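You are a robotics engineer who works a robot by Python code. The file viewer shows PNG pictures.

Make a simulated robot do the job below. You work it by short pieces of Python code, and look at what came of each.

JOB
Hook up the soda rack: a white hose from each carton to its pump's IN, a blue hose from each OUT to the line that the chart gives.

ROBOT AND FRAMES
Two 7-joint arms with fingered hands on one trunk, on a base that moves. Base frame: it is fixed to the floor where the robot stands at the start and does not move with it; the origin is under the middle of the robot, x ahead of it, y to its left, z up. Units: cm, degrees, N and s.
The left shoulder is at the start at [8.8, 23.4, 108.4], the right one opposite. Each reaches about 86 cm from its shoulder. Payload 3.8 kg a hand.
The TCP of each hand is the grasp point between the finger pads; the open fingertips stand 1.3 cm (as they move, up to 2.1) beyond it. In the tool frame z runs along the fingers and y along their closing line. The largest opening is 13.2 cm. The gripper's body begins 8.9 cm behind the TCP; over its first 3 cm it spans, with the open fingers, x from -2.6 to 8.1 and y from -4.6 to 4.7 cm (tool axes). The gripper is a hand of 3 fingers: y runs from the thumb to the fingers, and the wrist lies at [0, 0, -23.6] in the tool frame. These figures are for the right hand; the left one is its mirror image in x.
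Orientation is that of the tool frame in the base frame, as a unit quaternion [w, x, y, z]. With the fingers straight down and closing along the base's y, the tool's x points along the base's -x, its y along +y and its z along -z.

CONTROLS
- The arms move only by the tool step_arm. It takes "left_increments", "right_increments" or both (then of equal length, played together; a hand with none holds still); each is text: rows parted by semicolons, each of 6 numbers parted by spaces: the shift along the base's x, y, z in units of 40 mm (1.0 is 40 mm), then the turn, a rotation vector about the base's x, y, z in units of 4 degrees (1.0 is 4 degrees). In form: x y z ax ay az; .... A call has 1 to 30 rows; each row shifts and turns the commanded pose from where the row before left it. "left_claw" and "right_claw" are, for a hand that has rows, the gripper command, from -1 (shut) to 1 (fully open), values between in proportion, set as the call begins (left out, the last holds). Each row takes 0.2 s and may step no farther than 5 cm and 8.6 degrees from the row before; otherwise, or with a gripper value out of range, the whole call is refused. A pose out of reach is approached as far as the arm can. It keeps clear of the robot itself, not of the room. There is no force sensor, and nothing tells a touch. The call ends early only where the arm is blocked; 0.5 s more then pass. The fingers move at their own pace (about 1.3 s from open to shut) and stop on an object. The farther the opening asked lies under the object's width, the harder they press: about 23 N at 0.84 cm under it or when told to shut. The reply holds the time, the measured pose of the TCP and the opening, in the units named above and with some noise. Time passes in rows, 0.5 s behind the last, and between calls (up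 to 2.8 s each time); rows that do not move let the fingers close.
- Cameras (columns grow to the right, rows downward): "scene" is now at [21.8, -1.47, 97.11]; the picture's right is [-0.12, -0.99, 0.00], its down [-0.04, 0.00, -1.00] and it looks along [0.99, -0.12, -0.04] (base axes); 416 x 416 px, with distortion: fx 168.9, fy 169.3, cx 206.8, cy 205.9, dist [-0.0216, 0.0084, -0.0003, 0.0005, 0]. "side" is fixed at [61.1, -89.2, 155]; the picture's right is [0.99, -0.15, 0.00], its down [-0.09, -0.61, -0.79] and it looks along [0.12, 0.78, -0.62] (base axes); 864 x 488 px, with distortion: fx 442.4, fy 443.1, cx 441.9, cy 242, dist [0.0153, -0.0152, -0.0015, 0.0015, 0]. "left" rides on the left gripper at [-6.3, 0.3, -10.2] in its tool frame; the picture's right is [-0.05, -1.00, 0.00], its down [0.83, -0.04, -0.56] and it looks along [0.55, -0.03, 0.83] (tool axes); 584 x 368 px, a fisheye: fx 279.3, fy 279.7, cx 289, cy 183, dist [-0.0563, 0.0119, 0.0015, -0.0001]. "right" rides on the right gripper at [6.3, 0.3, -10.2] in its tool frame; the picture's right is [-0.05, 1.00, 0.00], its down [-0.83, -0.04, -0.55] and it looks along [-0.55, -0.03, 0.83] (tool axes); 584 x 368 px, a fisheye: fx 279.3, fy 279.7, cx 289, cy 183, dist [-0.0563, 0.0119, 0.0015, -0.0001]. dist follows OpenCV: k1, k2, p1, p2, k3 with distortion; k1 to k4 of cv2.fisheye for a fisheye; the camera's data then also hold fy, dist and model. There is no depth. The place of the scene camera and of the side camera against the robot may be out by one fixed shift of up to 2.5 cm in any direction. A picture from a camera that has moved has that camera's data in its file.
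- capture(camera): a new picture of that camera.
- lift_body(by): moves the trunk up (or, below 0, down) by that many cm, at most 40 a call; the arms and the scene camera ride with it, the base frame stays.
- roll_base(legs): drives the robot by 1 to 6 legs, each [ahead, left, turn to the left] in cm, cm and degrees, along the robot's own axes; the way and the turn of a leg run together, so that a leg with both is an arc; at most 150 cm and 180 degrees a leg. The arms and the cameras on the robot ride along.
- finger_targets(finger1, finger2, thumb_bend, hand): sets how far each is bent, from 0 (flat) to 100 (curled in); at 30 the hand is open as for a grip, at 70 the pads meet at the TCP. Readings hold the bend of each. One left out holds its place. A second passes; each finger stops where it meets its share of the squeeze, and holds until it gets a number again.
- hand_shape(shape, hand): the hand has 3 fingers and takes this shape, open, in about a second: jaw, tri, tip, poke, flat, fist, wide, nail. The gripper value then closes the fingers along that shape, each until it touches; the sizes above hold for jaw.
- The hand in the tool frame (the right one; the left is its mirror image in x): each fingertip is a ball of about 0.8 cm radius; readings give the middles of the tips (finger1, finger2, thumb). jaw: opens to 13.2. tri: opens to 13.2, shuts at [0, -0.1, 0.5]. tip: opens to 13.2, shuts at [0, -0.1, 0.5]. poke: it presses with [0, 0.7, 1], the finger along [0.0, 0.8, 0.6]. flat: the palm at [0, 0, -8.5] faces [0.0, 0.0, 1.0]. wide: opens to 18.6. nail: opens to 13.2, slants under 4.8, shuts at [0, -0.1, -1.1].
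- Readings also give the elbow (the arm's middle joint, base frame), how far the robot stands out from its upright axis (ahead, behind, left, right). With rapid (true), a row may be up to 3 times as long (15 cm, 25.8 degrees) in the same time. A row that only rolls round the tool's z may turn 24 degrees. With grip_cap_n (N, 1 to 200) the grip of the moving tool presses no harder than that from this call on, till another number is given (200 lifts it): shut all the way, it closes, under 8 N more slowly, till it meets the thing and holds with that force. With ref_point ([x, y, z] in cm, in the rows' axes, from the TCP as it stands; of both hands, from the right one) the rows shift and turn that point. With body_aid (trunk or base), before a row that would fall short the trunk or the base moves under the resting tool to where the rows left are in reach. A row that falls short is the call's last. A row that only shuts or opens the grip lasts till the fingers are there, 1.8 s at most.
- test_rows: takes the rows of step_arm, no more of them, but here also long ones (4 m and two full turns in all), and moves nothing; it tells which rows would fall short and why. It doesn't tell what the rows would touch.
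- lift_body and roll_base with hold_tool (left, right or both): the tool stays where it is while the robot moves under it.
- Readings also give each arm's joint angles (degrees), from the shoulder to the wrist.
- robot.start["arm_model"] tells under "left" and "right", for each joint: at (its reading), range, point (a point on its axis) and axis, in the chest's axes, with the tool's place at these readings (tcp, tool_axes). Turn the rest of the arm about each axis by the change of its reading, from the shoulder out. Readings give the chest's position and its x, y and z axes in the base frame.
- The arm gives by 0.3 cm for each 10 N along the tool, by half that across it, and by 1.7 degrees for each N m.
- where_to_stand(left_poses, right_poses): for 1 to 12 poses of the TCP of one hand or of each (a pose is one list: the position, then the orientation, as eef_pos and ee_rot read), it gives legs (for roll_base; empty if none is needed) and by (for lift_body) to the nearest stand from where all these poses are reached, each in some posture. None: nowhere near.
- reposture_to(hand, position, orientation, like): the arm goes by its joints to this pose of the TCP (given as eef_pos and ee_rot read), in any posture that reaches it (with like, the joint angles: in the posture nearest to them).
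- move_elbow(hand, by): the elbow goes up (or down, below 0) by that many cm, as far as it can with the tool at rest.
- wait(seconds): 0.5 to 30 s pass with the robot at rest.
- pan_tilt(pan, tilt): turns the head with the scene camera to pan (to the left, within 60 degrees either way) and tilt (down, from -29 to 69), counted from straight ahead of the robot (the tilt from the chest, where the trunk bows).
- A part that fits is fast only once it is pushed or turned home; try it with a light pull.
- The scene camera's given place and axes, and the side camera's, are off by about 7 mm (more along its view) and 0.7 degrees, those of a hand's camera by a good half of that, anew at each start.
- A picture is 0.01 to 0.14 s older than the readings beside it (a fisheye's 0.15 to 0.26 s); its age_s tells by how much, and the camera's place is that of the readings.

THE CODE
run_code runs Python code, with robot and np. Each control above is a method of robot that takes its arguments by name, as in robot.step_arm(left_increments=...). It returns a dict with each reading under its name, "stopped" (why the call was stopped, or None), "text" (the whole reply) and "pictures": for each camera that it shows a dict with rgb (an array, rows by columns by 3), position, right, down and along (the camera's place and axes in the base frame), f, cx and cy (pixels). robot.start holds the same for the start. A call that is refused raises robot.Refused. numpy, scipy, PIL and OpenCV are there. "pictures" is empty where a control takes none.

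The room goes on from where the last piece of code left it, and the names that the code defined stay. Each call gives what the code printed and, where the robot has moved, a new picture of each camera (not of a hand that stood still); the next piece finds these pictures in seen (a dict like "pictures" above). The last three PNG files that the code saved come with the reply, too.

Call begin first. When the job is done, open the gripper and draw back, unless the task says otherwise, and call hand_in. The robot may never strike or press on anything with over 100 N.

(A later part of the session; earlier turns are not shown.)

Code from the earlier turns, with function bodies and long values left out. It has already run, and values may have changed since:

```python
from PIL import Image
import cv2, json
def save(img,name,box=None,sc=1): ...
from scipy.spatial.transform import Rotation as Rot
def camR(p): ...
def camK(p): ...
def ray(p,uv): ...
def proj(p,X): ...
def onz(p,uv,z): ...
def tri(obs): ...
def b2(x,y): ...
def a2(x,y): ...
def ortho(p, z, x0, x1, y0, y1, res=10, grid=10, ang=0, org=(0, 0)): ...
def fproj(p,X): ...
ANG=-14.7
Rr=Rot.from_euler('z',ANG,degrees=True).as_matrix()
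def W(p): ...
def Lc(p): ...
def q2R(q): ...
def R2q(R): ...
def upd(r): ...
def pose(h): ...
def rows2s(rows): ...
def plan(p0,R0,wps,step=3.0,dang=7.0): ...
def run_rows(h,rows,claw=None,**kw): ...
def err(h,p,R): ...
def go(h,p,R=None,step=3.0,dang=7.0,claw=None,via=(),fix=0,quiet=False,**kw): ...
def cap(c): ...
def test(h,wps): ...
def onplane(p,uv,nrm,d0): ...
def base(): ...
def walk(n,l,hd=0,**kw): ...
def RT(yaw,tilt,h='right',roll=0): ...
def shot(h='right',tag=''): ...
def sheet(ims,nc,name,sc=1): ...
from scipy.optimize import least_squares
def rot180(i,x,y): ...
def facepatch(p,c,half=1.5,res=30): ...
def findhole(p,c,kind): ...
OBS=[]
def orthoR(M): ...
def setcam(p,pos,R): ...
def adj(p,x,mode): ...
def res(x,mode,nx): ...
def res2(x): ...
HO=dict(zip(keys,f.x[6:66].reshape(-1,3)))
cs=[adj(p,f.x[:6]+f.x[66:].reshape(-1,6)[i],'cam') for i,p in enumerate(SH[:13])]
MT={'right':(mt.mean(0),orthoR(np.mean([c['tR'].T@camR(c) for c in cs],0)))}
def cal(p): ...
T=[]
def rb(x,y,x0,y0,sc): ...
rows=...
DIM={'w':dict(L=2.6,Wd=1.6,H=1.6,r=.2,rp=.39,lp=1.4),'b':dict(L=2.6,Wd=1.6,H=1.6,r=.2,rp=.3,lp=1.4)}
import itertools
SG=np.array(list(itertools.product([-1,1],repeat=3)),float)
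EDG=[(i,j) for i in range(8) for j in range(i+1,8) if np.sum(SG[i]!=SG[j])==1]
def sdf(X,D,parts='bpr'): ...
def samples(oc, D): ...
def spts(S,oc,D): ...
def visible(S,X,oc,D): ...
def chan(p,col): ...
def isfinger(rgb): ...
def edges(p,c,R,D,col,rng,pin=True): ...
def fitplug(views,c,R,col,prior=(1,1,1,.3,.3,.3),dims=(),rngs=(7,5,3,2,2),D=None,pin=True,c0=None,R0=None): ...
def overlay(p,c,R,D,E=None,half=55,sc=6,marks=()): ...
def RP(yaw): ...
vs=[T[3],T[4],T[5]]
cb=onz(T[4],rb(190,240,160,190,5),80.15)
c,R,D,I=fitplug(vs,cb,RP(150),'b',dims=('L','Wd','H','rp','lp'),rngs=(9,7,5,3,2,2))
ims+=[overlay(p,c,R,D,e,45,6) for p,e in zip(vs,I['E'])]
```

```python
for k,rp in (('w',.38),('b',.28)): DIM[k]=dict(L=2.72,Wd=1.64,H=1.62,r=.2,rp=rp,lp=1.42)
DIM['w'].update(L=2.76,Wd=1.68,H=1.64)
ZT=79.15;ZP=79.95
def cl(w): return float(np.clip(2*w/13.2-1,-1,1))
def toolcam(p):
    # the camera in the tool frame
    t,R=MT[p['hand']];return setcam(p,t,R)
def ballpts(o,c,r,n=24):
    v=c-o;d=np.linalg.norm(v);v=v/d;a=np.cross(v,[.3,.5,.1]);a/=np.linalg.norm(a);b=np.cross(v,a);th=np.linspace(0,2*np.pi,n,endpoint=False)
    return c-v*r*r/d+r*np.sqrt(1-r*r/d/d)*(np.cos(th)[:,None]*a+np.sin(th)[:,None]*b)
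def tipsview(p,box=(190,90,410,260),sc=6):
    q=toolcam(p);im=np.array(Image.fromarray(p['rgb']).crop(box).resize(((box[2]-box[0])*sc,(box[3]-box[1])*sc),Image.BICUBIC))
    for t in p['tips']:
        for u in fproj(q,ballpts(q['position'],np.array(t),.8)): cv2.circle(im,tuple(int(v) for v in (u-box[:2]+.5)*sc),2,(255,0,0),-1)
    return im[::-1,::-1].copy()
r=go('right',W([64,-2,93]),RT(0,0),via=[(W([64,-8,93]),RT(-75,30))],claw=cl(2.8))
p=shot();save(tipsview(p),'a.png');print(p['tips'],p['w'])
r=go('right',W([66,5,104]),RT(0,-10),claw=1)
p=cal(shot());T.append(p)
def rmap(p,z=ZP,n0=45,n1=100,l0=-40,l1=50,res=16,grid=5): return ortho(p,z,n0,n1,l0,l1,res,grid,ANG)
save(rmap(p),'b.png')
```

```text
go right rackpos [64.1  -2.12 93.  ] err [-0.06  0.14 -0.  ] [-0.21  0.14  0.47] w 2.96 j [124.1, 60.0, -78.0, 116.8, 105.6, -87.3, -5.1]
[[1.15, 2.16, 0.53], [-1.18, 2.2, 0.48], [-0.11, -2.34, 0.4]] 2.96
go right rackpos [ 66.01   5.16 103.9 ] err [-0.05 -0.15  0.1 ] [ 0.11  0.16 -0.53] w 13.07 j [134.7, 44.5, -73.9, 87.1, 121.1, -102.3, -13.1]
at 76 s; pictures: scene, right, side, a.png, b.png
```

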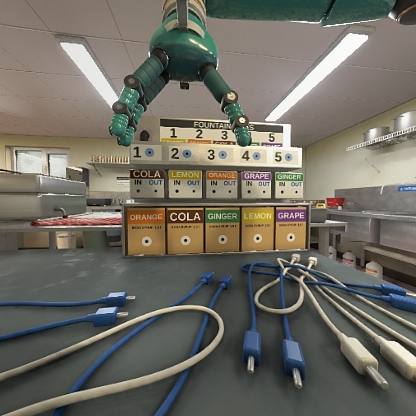

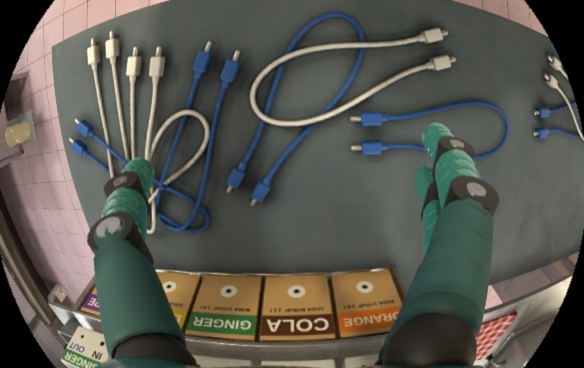

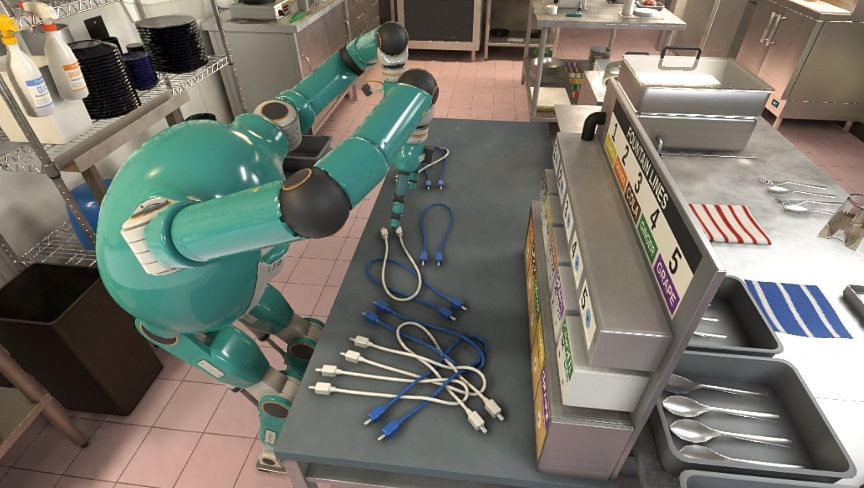

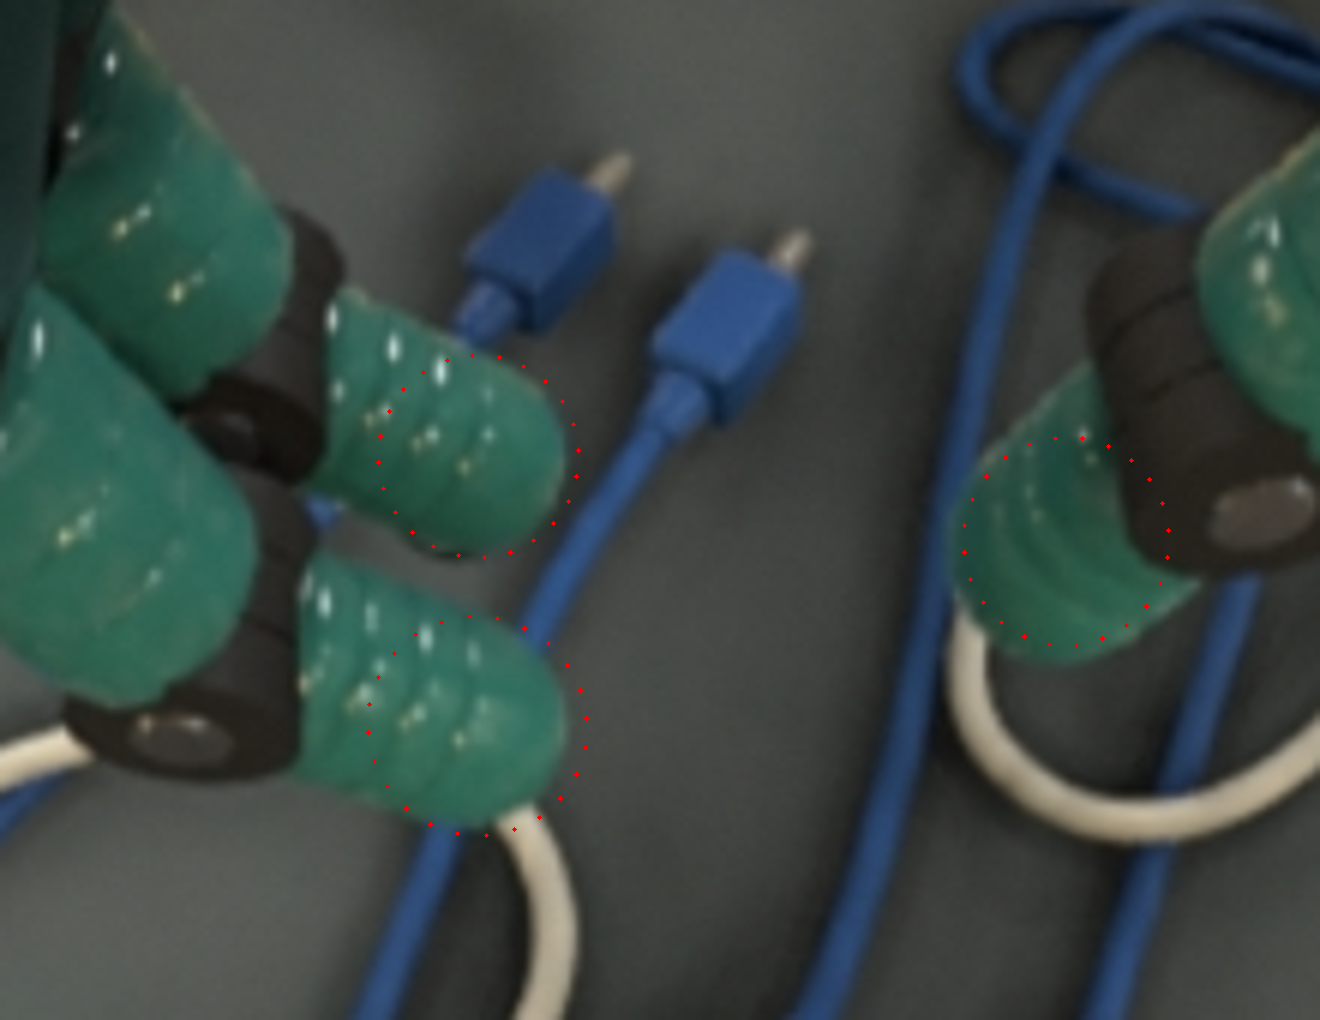

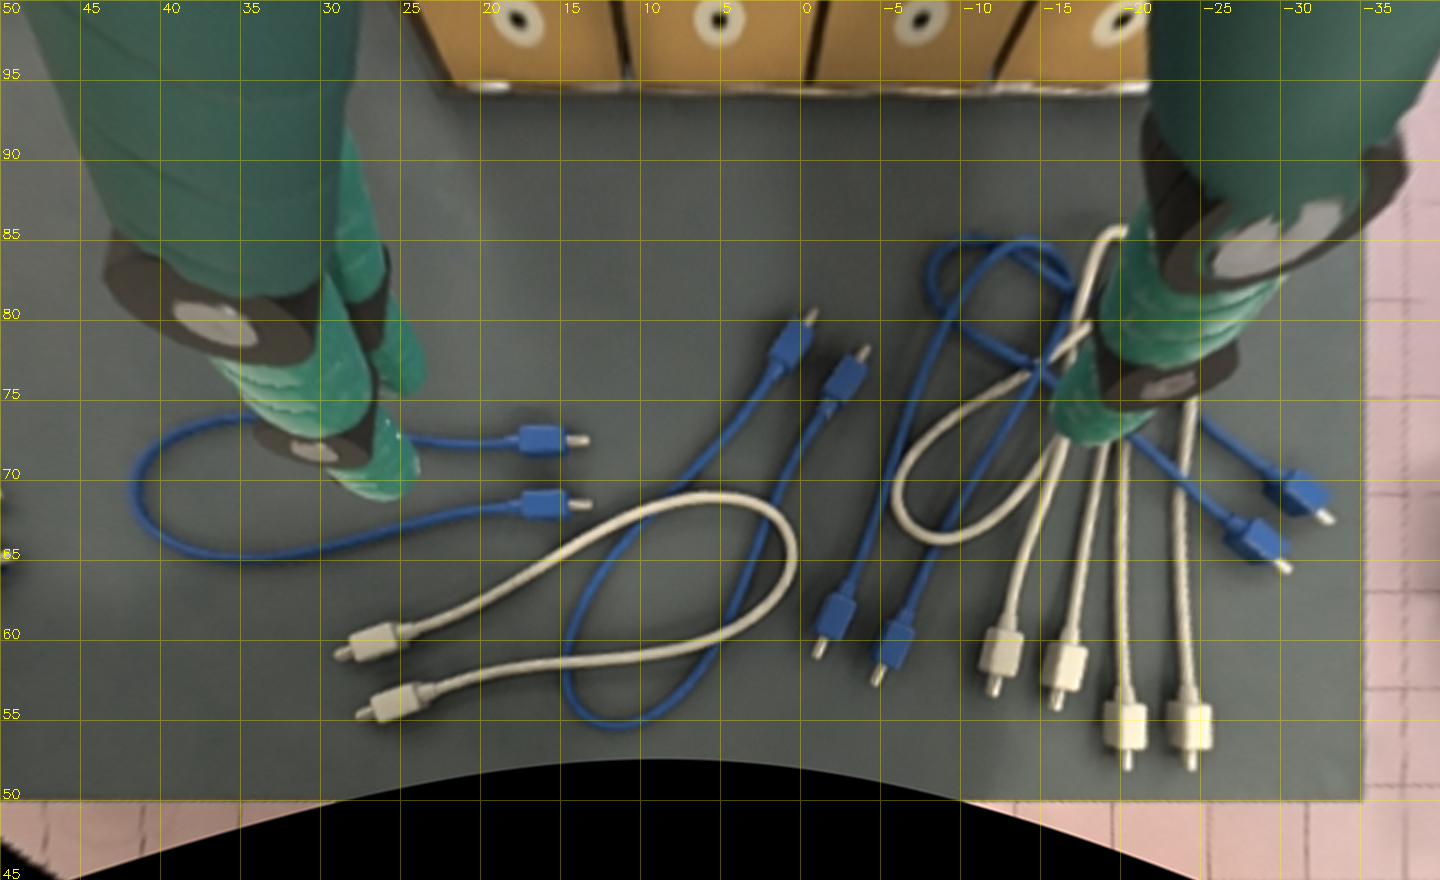

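```python
def plugfit(views,n,l,yaw,col,z=None,rngs=(8,5,3,2),flat=True):
    pr=(1,1,.05,.03,.03,.3) if flat else (1,1,1,.4,.4,.4)
    c,R,D,I=fitplug(views,W([n,l,ZP if z is None else z]),RP(yaw),col,prior=pr,rngs=rngs)
    e=Rot.from_matrix(Rr.T@R).as_euler('ZYX',True)
    print('plug',Lc(c),e,'n',I['n'],'rms %.2f'%I['rms'])
    return c,R,e[0],[overlay(p,c,R,D,E,50,4) for p,E in zip(views,I['E'])]
def grip_pose(c,yaw,tilt,g,clear=.1):
    R=RT(yaw,tilt);a=W([np.cos(np.radians(yaw)),np.sin(np.radians(yaw)),0])
    M=np.array(c)+g*a;M[2]=c[2]+clear+1.2*abs(np.sin(np.radians(tilt)))
    return M-R@np.array([0,.1,.52]),R
c,Rp,yw,ov=plugfit([T[3],T[-1]],61.4,-2.2,158,'b');sheet(ov,2,'a.png')
def yawpath(p0,y0,t0,p1,y1,t1,n=None):
    n=n or max(1,int(np.ceil(abs(y1-y0)/30)))
    return [(np.array(p0)+(np.array(p1)-p0)*k/n,RT(y0+(y1-y0)*k/n,t0+(t1-t0)*k/n)) for k in range(1,n+1)]
gp,gR=grip_pose(c,yw,0,0)
t=test('right',yawpath(pose('right')[0],0,-10,gp+[0,0,8],yw,0)+[(gp,gR)]);print(t)
t=test('right',yawpath(pose('right')[0],0,-10,gp+[0,0,8],yw-360,0)+[(gp,gR)]);print(t)
```

```text
plug [61.46 -2.12 79.98] [154.08  -1.13   0.09] n 94 rms 0.20
{'stopped': None, 'text': 'every row is in reach\nright fingertips at the last pose, as now bent (base frame): [[55.1, -24.0, 80.3], [53.3, -22.5, 80.3], [64.0, -11.9, 80.4]]', 'every row is in reach': '', 'right fingertips at the last pose, as now bent (base frame)': [[55.1, -24.0, 80.3], [53.3, -22.5, 80.3], [64.0, -11.9, 80.4]], 'pictures': {}}
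{'stopped': None, 'text': 'right hand would fall short: row 7, 8 (row 7: joint 1, 7 at its end (1 is at the shoulder); short by 0.7 cm and 8.0 degrees; another posture of the arm reaches the last pose; with body_aid the robot looks for a place from which the rows are in reach)\nright fingertips at the last pose, as now bent (base frame): [[55.1, -24.1, 80.3], [53.3, -22.5, 80.3], [64.0, -11.9, 80.4]]', 'right hand would fall short': 'row 7, 8 (row 7: joint 1, 7 at its end (1 is at the shoulder); short by 0.7 cm and 8.0 degrees; another posture of the arm reaches the last pose; with body_aid the robot looks for a place from which the rows are in reach)', 'right fingertips at the last pose, as now bent (base frame)': [[55.1, -24.1, 80.3], [53.3, -22.5, 80.3], [64.0, -11.9, 80.4]], 'pictures': {}}
at 76 s; pictures: scene, side, a.png
```

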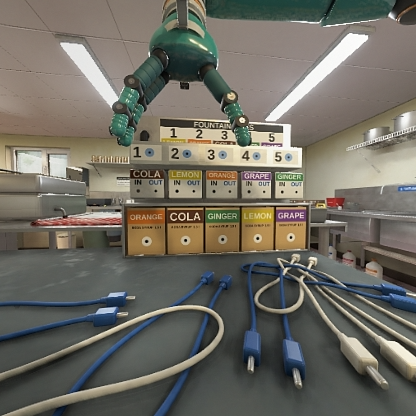

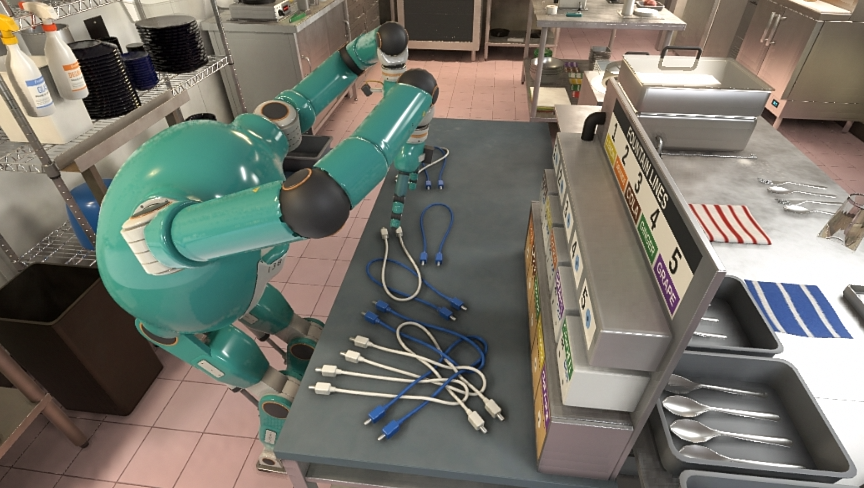

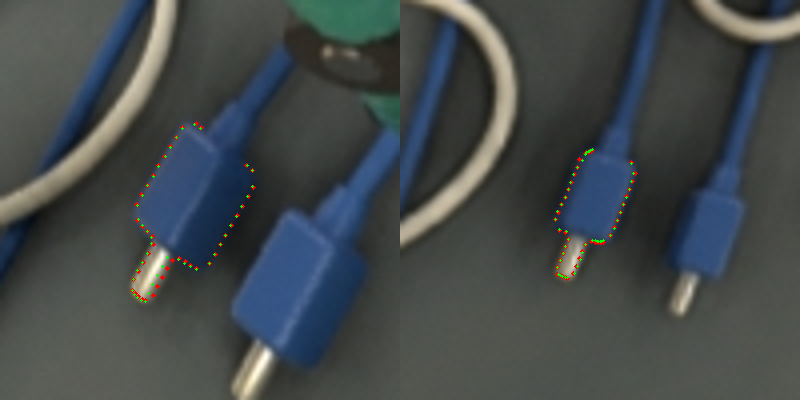

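```python
HY={'yaw':0,'tilt':-10}
def goy(p,yaw,tilt,**kw):
    # p in the base frame; the yaw runs the way its number says
    wp=yawpath(pose('right')[0],HY['yaw'],HY['tilt'],p,yaw,tilt)
    r=go('right',wp[-1][0],wp[-1][1],via=wp[:-1],**kw)
    R=Rr.T@pose('right')[1];a=np.degrees(np.arctan2(-R[0,1],R[1,1]))
    HY['yaw']=yaw+((a-yaw+180)%360-180);HY['tilt']=tilt
    return r
def hover(c,yw,col,tilt=10,g=-.6,op=2.6,hz=3.5,hi=8):
    gp,gR=grip_pose(c,yw,tilt,g)
    r=goy(gp+[0,0,hi],yw,tilt,claw=cl(op),quiet=True)
    if r['stopped']:return
    r=goy(gp+[0,0,hz]-1.5*W([np.cos(np.radians(yw)),np.sin(np.radians(yw)),0]),yw,tilt,step=2)
    p=cal(shot());lc=Lc(c)
    c2,Rp,y2,ov=plugfit([p],lc[0],lc[1],yw,col,z=c[2]);y2=yw+((y2-yw+180)%360-180)
    return c2,y2,ov,p
def descend(c,yw,tilt=10,g=-.6,clear=.1):
    gp,gR=grip_pose(c,yw,tilt,g,clear)
    goy(gp+[0,0,2.2],yw,tilt,step=1.5,fix=1,quiet=True)
    r=goy(gp+[0,0,.3],yw,tilt,step=.8,quiet=True)
    r=goy(gp,yw,tilt,step=.5)
    return shot()
def inhand(p,c,R): 
    q=cal(p);t,Rm=MT['right'];Rc=camR(q)
    return t+Rm@(Rc.T@(c-q['position'])),Rm@Rc.T@R
c,yw,ov,p=hover(c,yw,'b')
p=descend(c,yw)
print('plug in tool',inhand(p,c,RP(yw))[0],p['tips'])
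save(tipsview(p),'a.png');sheet(ov,1,'b.png')
```

```text
go right rackpos [63.47 -3.07 84.26] err [0.03 0.08 0.04] [-0.    0.21  0.15] w 2.62 j [100.3, 57.7, -64.9, 114.5, 97.6, -90.4, -164.4]
plug [61.59 -2.06 79.98] [154.64   0.65   0.64] n 44 rms 0.17
go right rackpos [62.02 -2.2  80.73] err [ 0.22 -0.12  0.07] [-0.08 -0.1  -0.28] w 2.62 j [97.1, 55.5, -67.0, 116.0, 93.4, -88.0, -163.1]
plug in tool [-0.33 -0.03  0.8 ] [[1.24, 2.18, 0.48], [-1.23, 2.12, 0.51], [-0.11, -2.23, 0.43]]
at 86 s; pictures: scene, right, side, a.png, b.png
```

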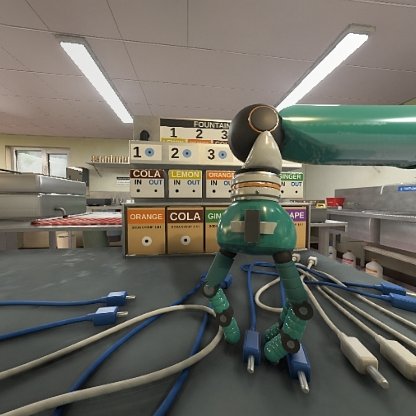

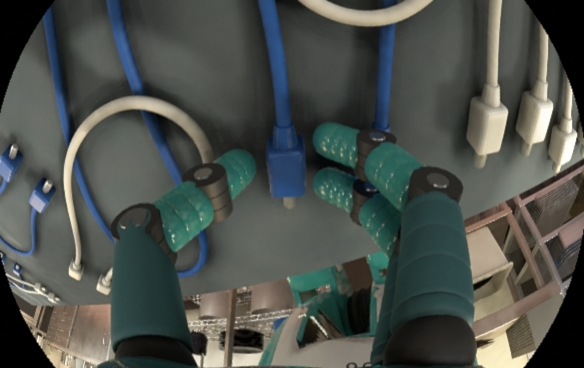

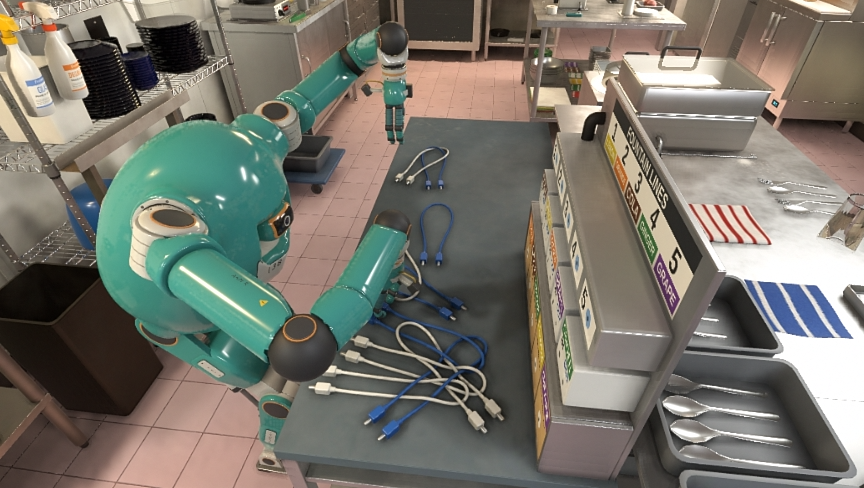

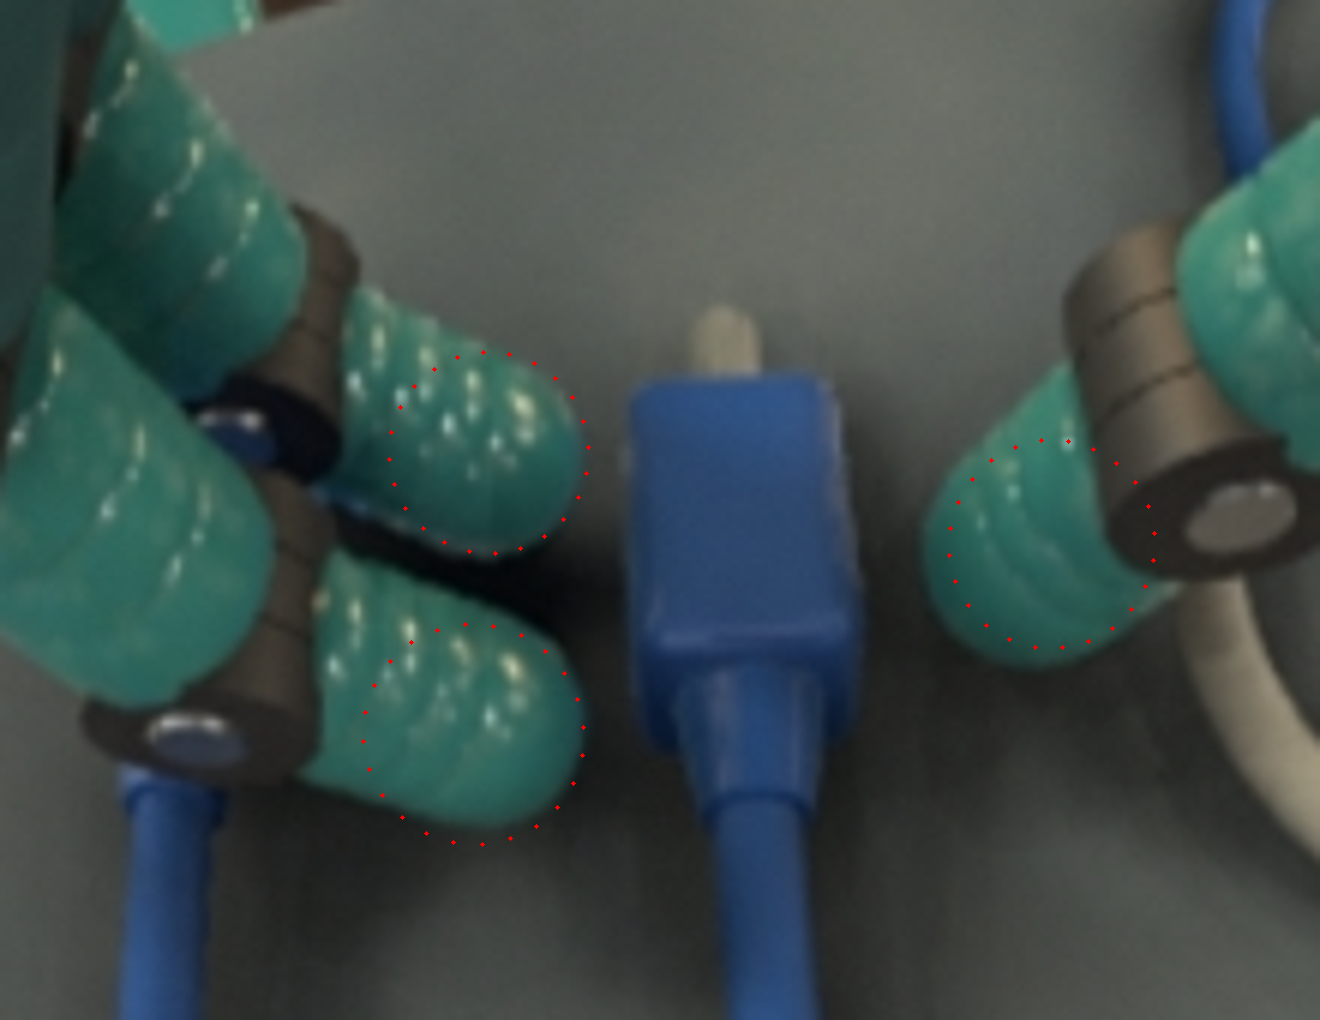

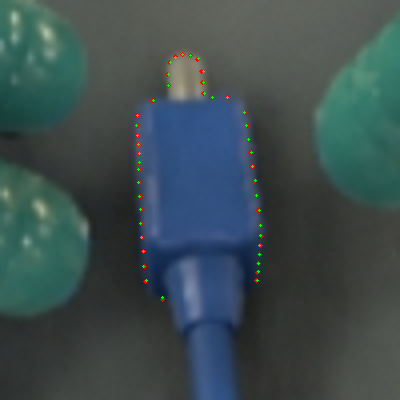

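```python
def claw(v,h='right',**kw):
    r=upd(robot.step_arm(**{h+'_increments':'0 0 0 0 0 0',h+'_claw':v},**kw));return r
def fit_hand(p,ct,Rt,col,prior=(.4,.3,.3,.15,.15,.15),rngs=(6,4,3,2,2)):
    q=toolcam(p);c,R,D,I=fitplug([q],ct,Rt,col,prior=prior,rngs=rngs)
    e=Rot.from_matrix((RT(0,10).T@RP(0)).T@R).as_euler('ZYX',True)
    print('in hand',c,'ypr vs nominal',e,'n',I['n'],'rms %.2f'%I['rms'],'sd',I['sd'],'tip',c+R[:,0]*(D['L']/2+D['lp']))
    return c,R,overlay(q,c,R,D,I['E'][0],60,5)
ct,Rt=inhand(p,c,RP(yw));ct,Rt,o0=fit_hand(p,ct,Rt,'b')
r=claw(-1,grip_cap_n=12);p=shot();print(p['w'],p['tips'])
ct,Rt,o1=fit_hand(p,ct,Rt,'b')
r=claw(-1,grip_cap_n=200);p=shot();print(p['w'],p['tips'])
ct,Rt,o2=fit_hand(p,ct,Rt,'b')
r=go('right',pose('right')[0]+[0,0,6],step=1.5);p=shot();print(p['w'],p['tips'])
ct,Rt,o3=fit_hand(p,ct,Rt,'b')
sheet([o0,o1,o2,o3],2,'a.png')
```

```text
in hand [-0.35  0.17  0.85] ypr vs nominal [-0.59  1.41 -0.8 ] n 44 rms 0.19 sd [0.04 0.01 0.05 0.01 0.02 0.01] tip [-3.08  0.14  1.4 ]
1.44 [[1.24, 1.41, 0.55], [-1.18, 1.4, 0.48], [0.0, -1.48, 0.32]]
in hand [-0.42  0.07  0.84] ypr vs nominal [-2.88  0.06 -3.23] n 35 rms 0.26 sd [0.07 0.01 0.08 0.02 0.02 0.01] tip [-3.15 -0.07  1.33]
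1.39 [[1.24, 1.41, 0.55], [-1.18, 1.4, 0.48], [0.08, -1.37, 0.28]]
in hand [-0.47  0.06  0.87] ypr vs nominal [-3.45 -1.05 -2.25] n 33 rms 0.29 sd [0.07 0.01 0.08 0.02 0.02 0.01] tip [-3.21 -0.1   1.3 ]
go right rackpos [62.05 -2.15 86.93] err [-0.04 -0.05 -0.2 ] [ 0.01 -0.01  0.15] w 1.39 j [103.4, 57.2, -63.6, 116.2, 101.3, -92.2, -161.8]
1.39 [[1.24, 1.41, 0.55], [-1.16, 1.28, 0.52], [0.08, -1.37, 0.28]]
in hand [-0.42  0.07  0.78] ypr vs nominal [-3.33 -1.08 -2.32] n 32 rms 0.18 sd [0.06 0.01 0.07 0.02 0.02 0.01] tip [-3.16 -0.09  1.21]
at 91 s; pictures: scene, right, side, a.png
```

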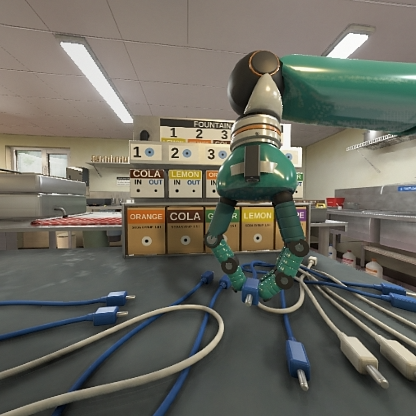

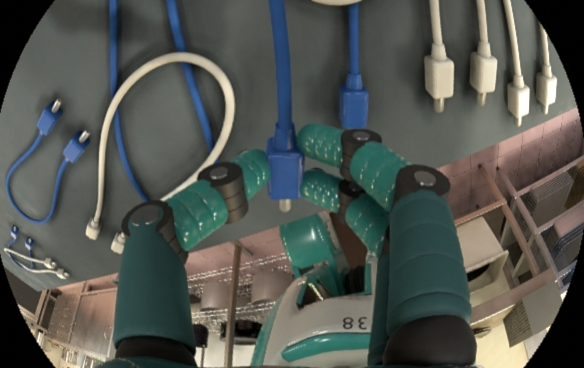

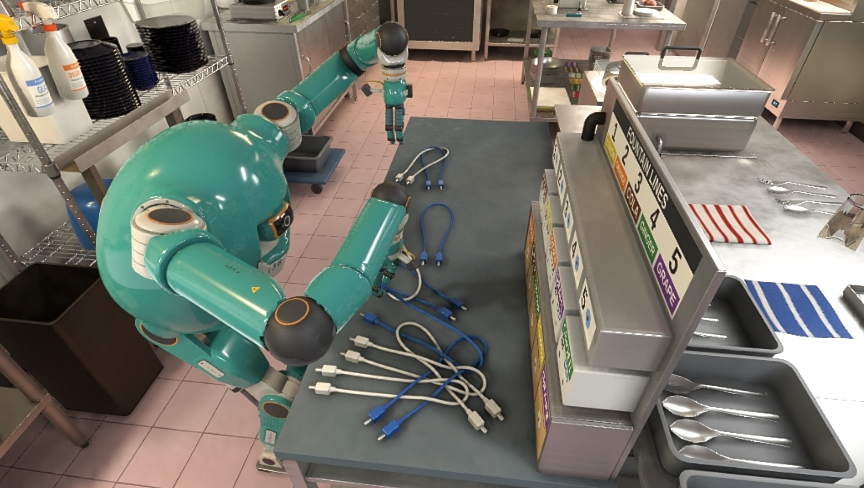

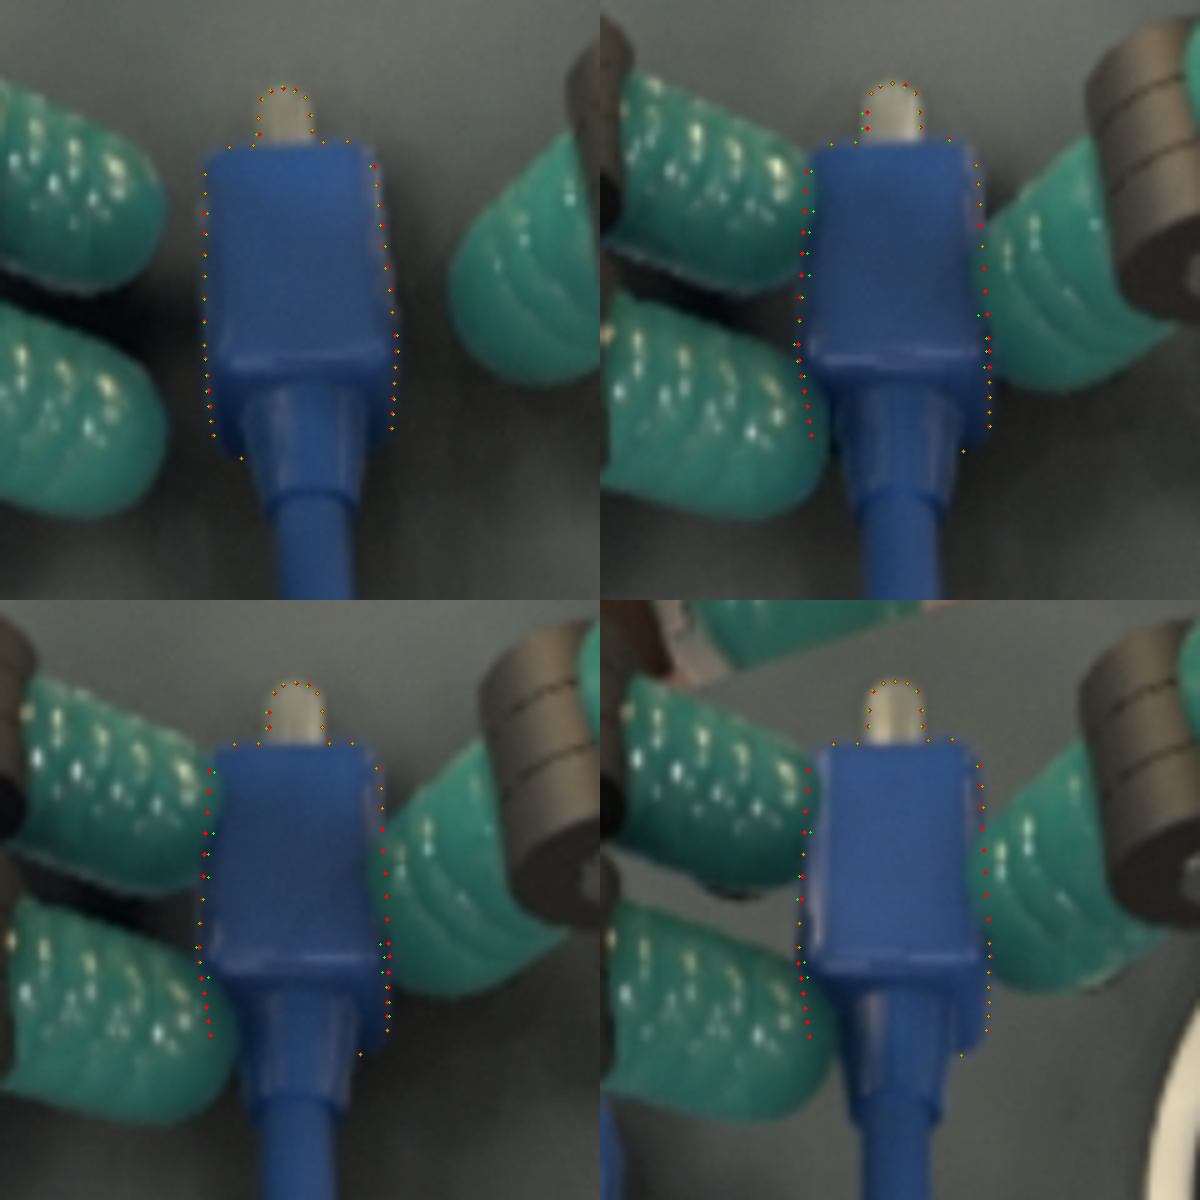

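```python
def sidecrop(name='s.png',box=(290,150,620,470),sc=3.5):
    p=cap('side');save(p['rgb'],name,box,sc);return p
upd(robot.pan_tilt(pan=-15,tilt=20))
r=goy(W([68,6,100]),115,0,step=1.5,dang=4)
p1=cap('side')
r=goy(W([68,12,112]),90,10,step=1.2,dang=4)
p2=cap('side')
sheet([p['rgb'][130:470,280:600] for p in(p1,p2)],2,'a.png',2.6)
```

```text
go right rackpos [68.    5.82 99.78] err [0.05 0.18 0.22] [ 0.43 -0.21  0.32] w 1.4 j [127.4, 43.3, -67.4, 94.5, 106.0, -101.3, -122.2]
go right rackpos [ 67.89  12.19 112.2 ] err [ 0.06 -0.21 -0.2 ] [-0.1   0.38 -0.23] w 1.4 j [138.8, 37.2, -62.3, 76.6, 112.9, -103.0, -101.6]
at 98 s; pictures: scene, right, side, a.png
```

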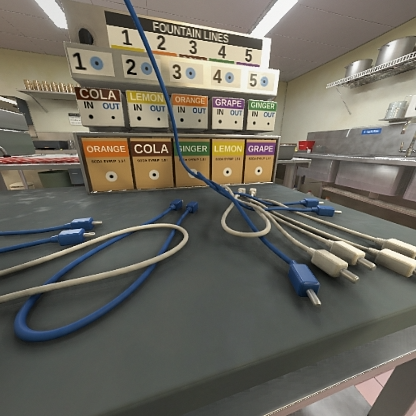

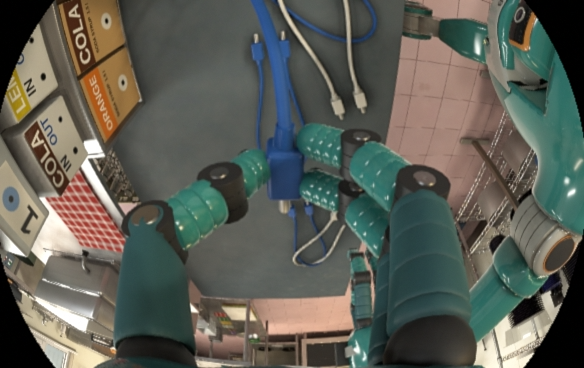

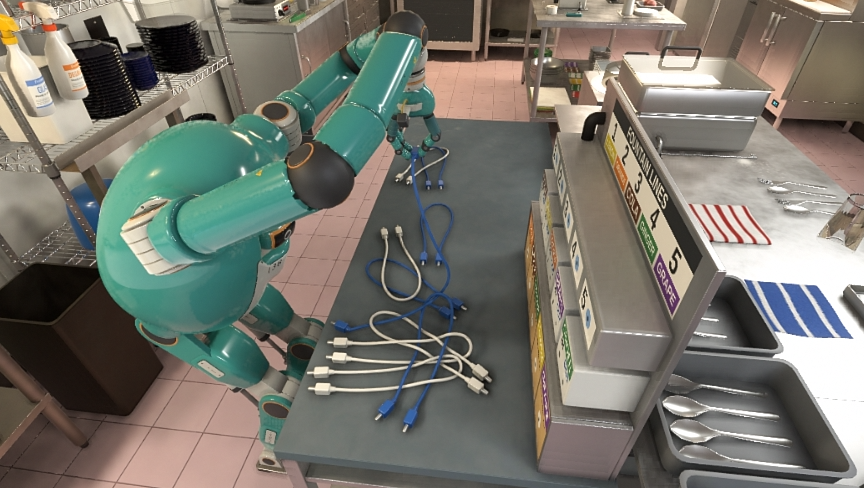

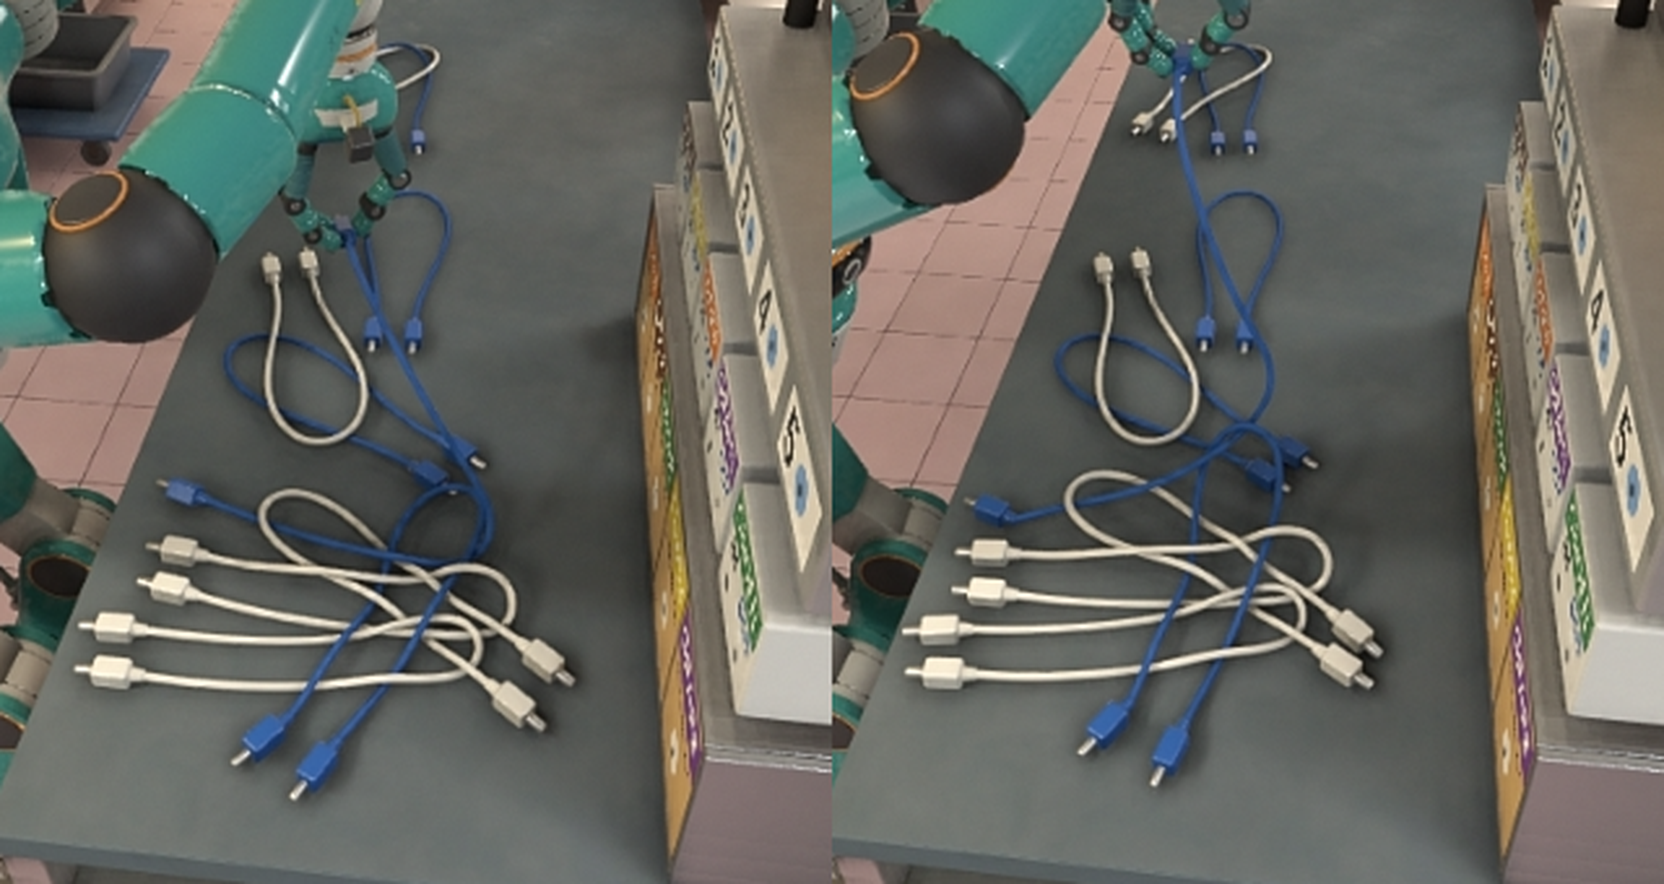

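```python
r=go('left',W([52,52,102]),RT(25,0,'left'))
r=goy(W([76,12,120]),60,35,step=1.2,dang=4)
p1=cap('side');s1=cap('scene')
r=goy(W([78,12,129]),50,55,step=1.0,dang=4)
p2=cap('side');s2=cap('scene')
sheet([p['rgb'][130:470,280:600] for p in(p1,p2)],2,'a.png',2.6)
sheet([p['rgb'][60:340,100:416] for p in(s1,s2)],2,'b.png',2.6)
```

```text
go left rackpos [ 52.07  52.09 102.15] err [-0.09 -0.07 -0.15] [0.33 0.15 0.32] w 2.55 j [94.9, 134.2, -54.2, 119.7, 121.8, -95.2, -49.0]
go right rackpos [ 75.83  11.84 120.18] err [ 0.21  0.11 -0.18] [-0.02 -0.22  0.24] w 1.4 j [138.2, 46.4, -58.9, 77.2, 104.8, -85.2, -79.3]
go right rackpos [ 78.09  12.2  128.85] err [-0.14 -0.17  0.15] [0.19 0.07 0.09] w 1.39 j [140.0, 51.4, -56.2, 82.4, 94.9, -72.2, -67.3]
at 105 s; pictures: scene, right, left, side, a.png, b.png
```

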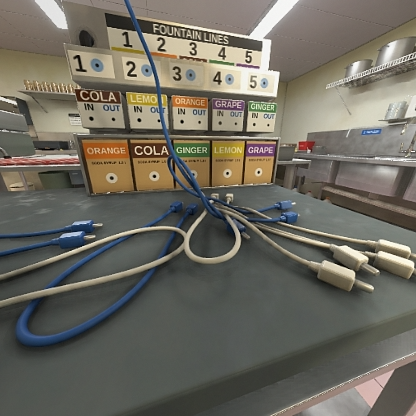

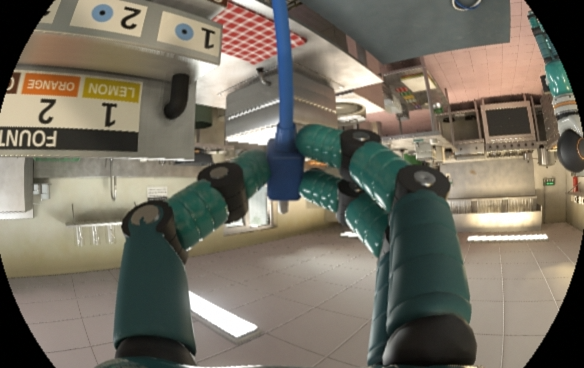

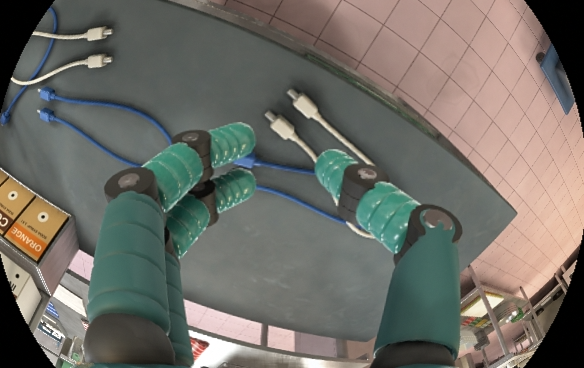

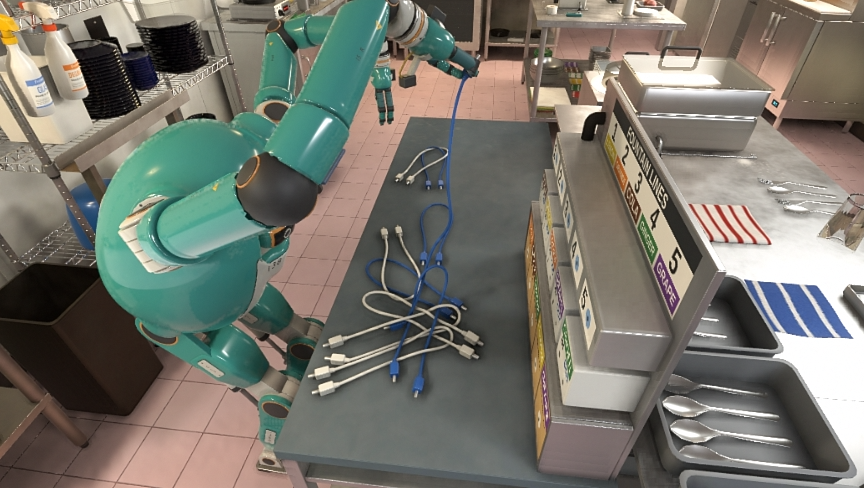

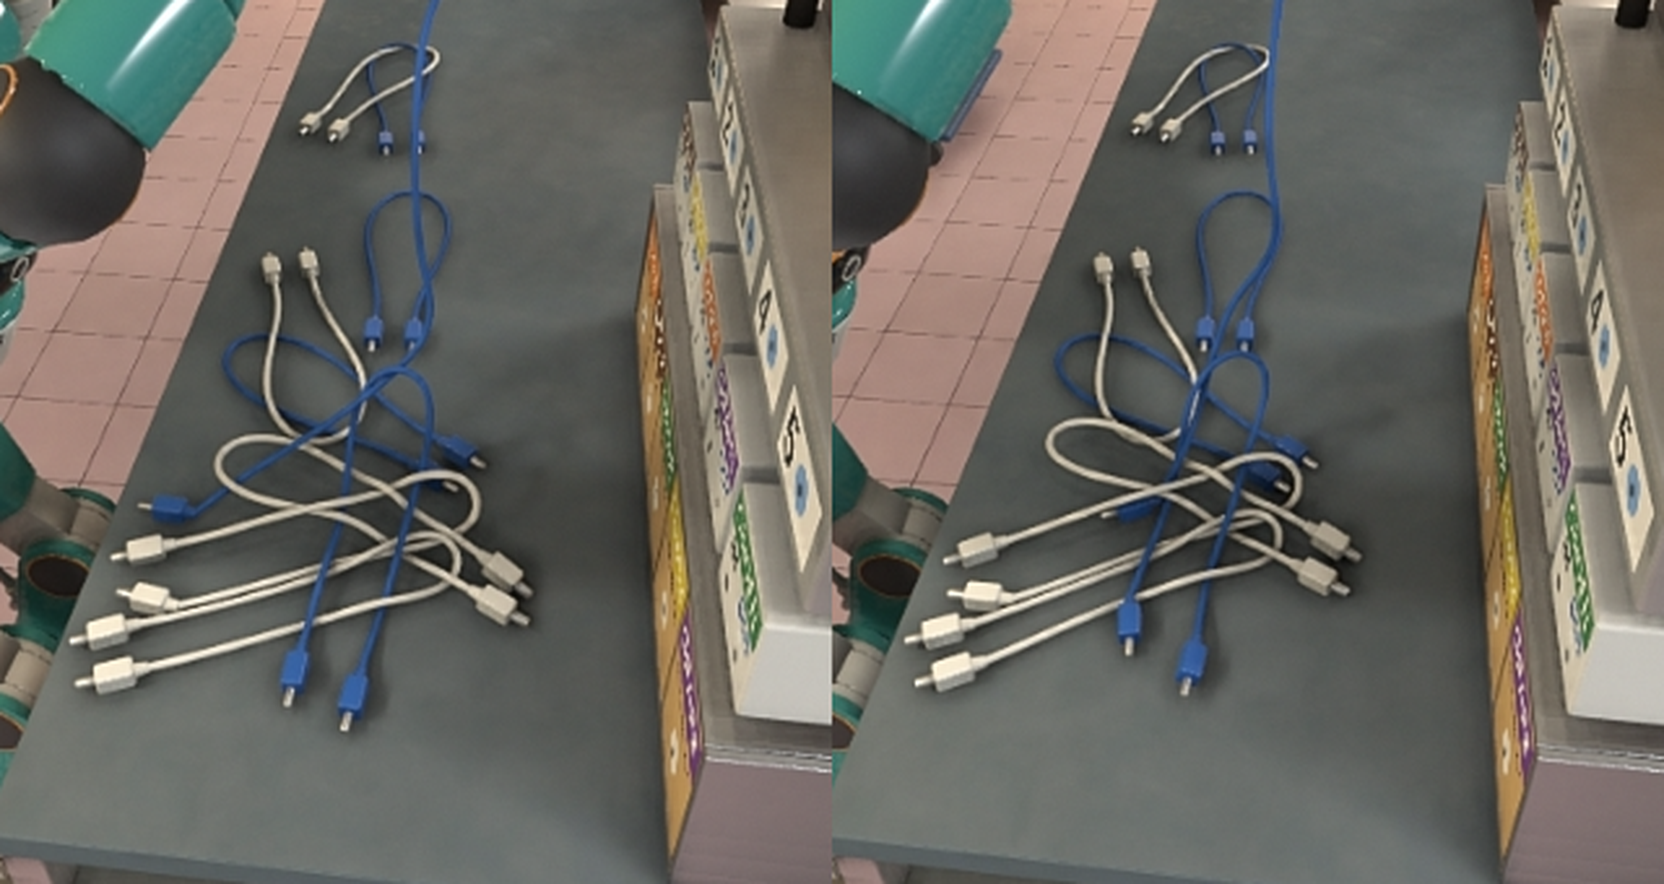

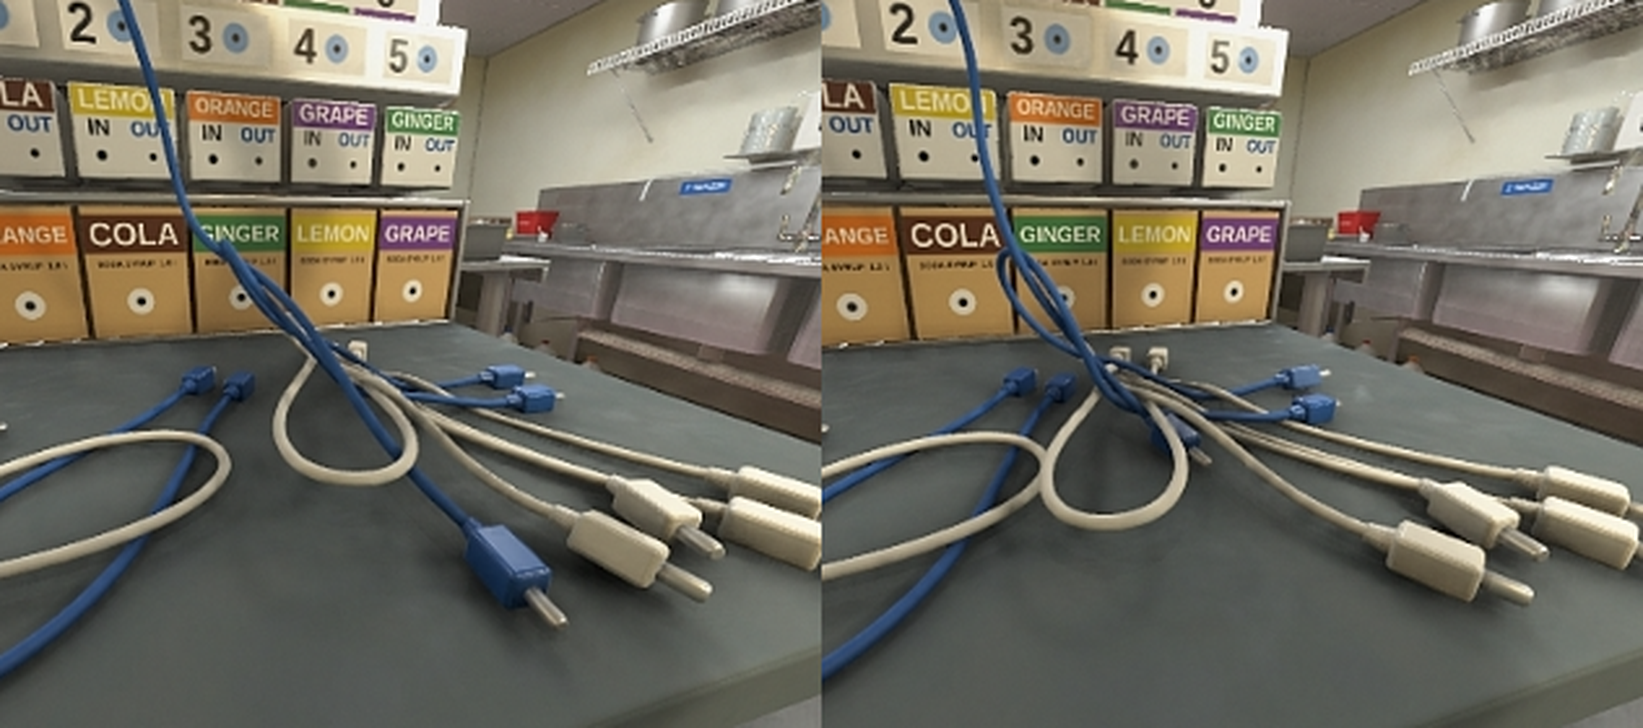

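```python
def look2(n=2):
    pass
ims=[];sc=[]
for pp,yw_,tl in [([78,13,135],45,70),([77,14,141],40,80)]:
    r=goy(W(pp),yw_,tl,step=.8,dang=4)
    ims.append(cap('side'));sc.append(cap('scene'))
sheet([p['rgb'][130:470,280:600] for p in ims],2,'a.png',2.6)
sheet([p['rgb'][60:340,100:416] for p in sc],2,'b.png',2.6)
```

```text
go right rackpos [ 78.09  13.03 134.97] err [-0.09 -0.01  0.03] [-0.21  0.12  0.04] w 1.4 j [142.2, 53.8, -56.3, 88.1, 83.6, -62.3, -55.0]
go right rackpos [ 76.75  14.   140.92] err [ 0.24 -0.07  0.08] [-0.25 -0.04 -0.11] w 1.4 j [147.3, 52.5, -57.4, 88.3, 73.3, -60.2, -44.7]
at 110 s; pictures: scene, right, side, a.png, b.png
```

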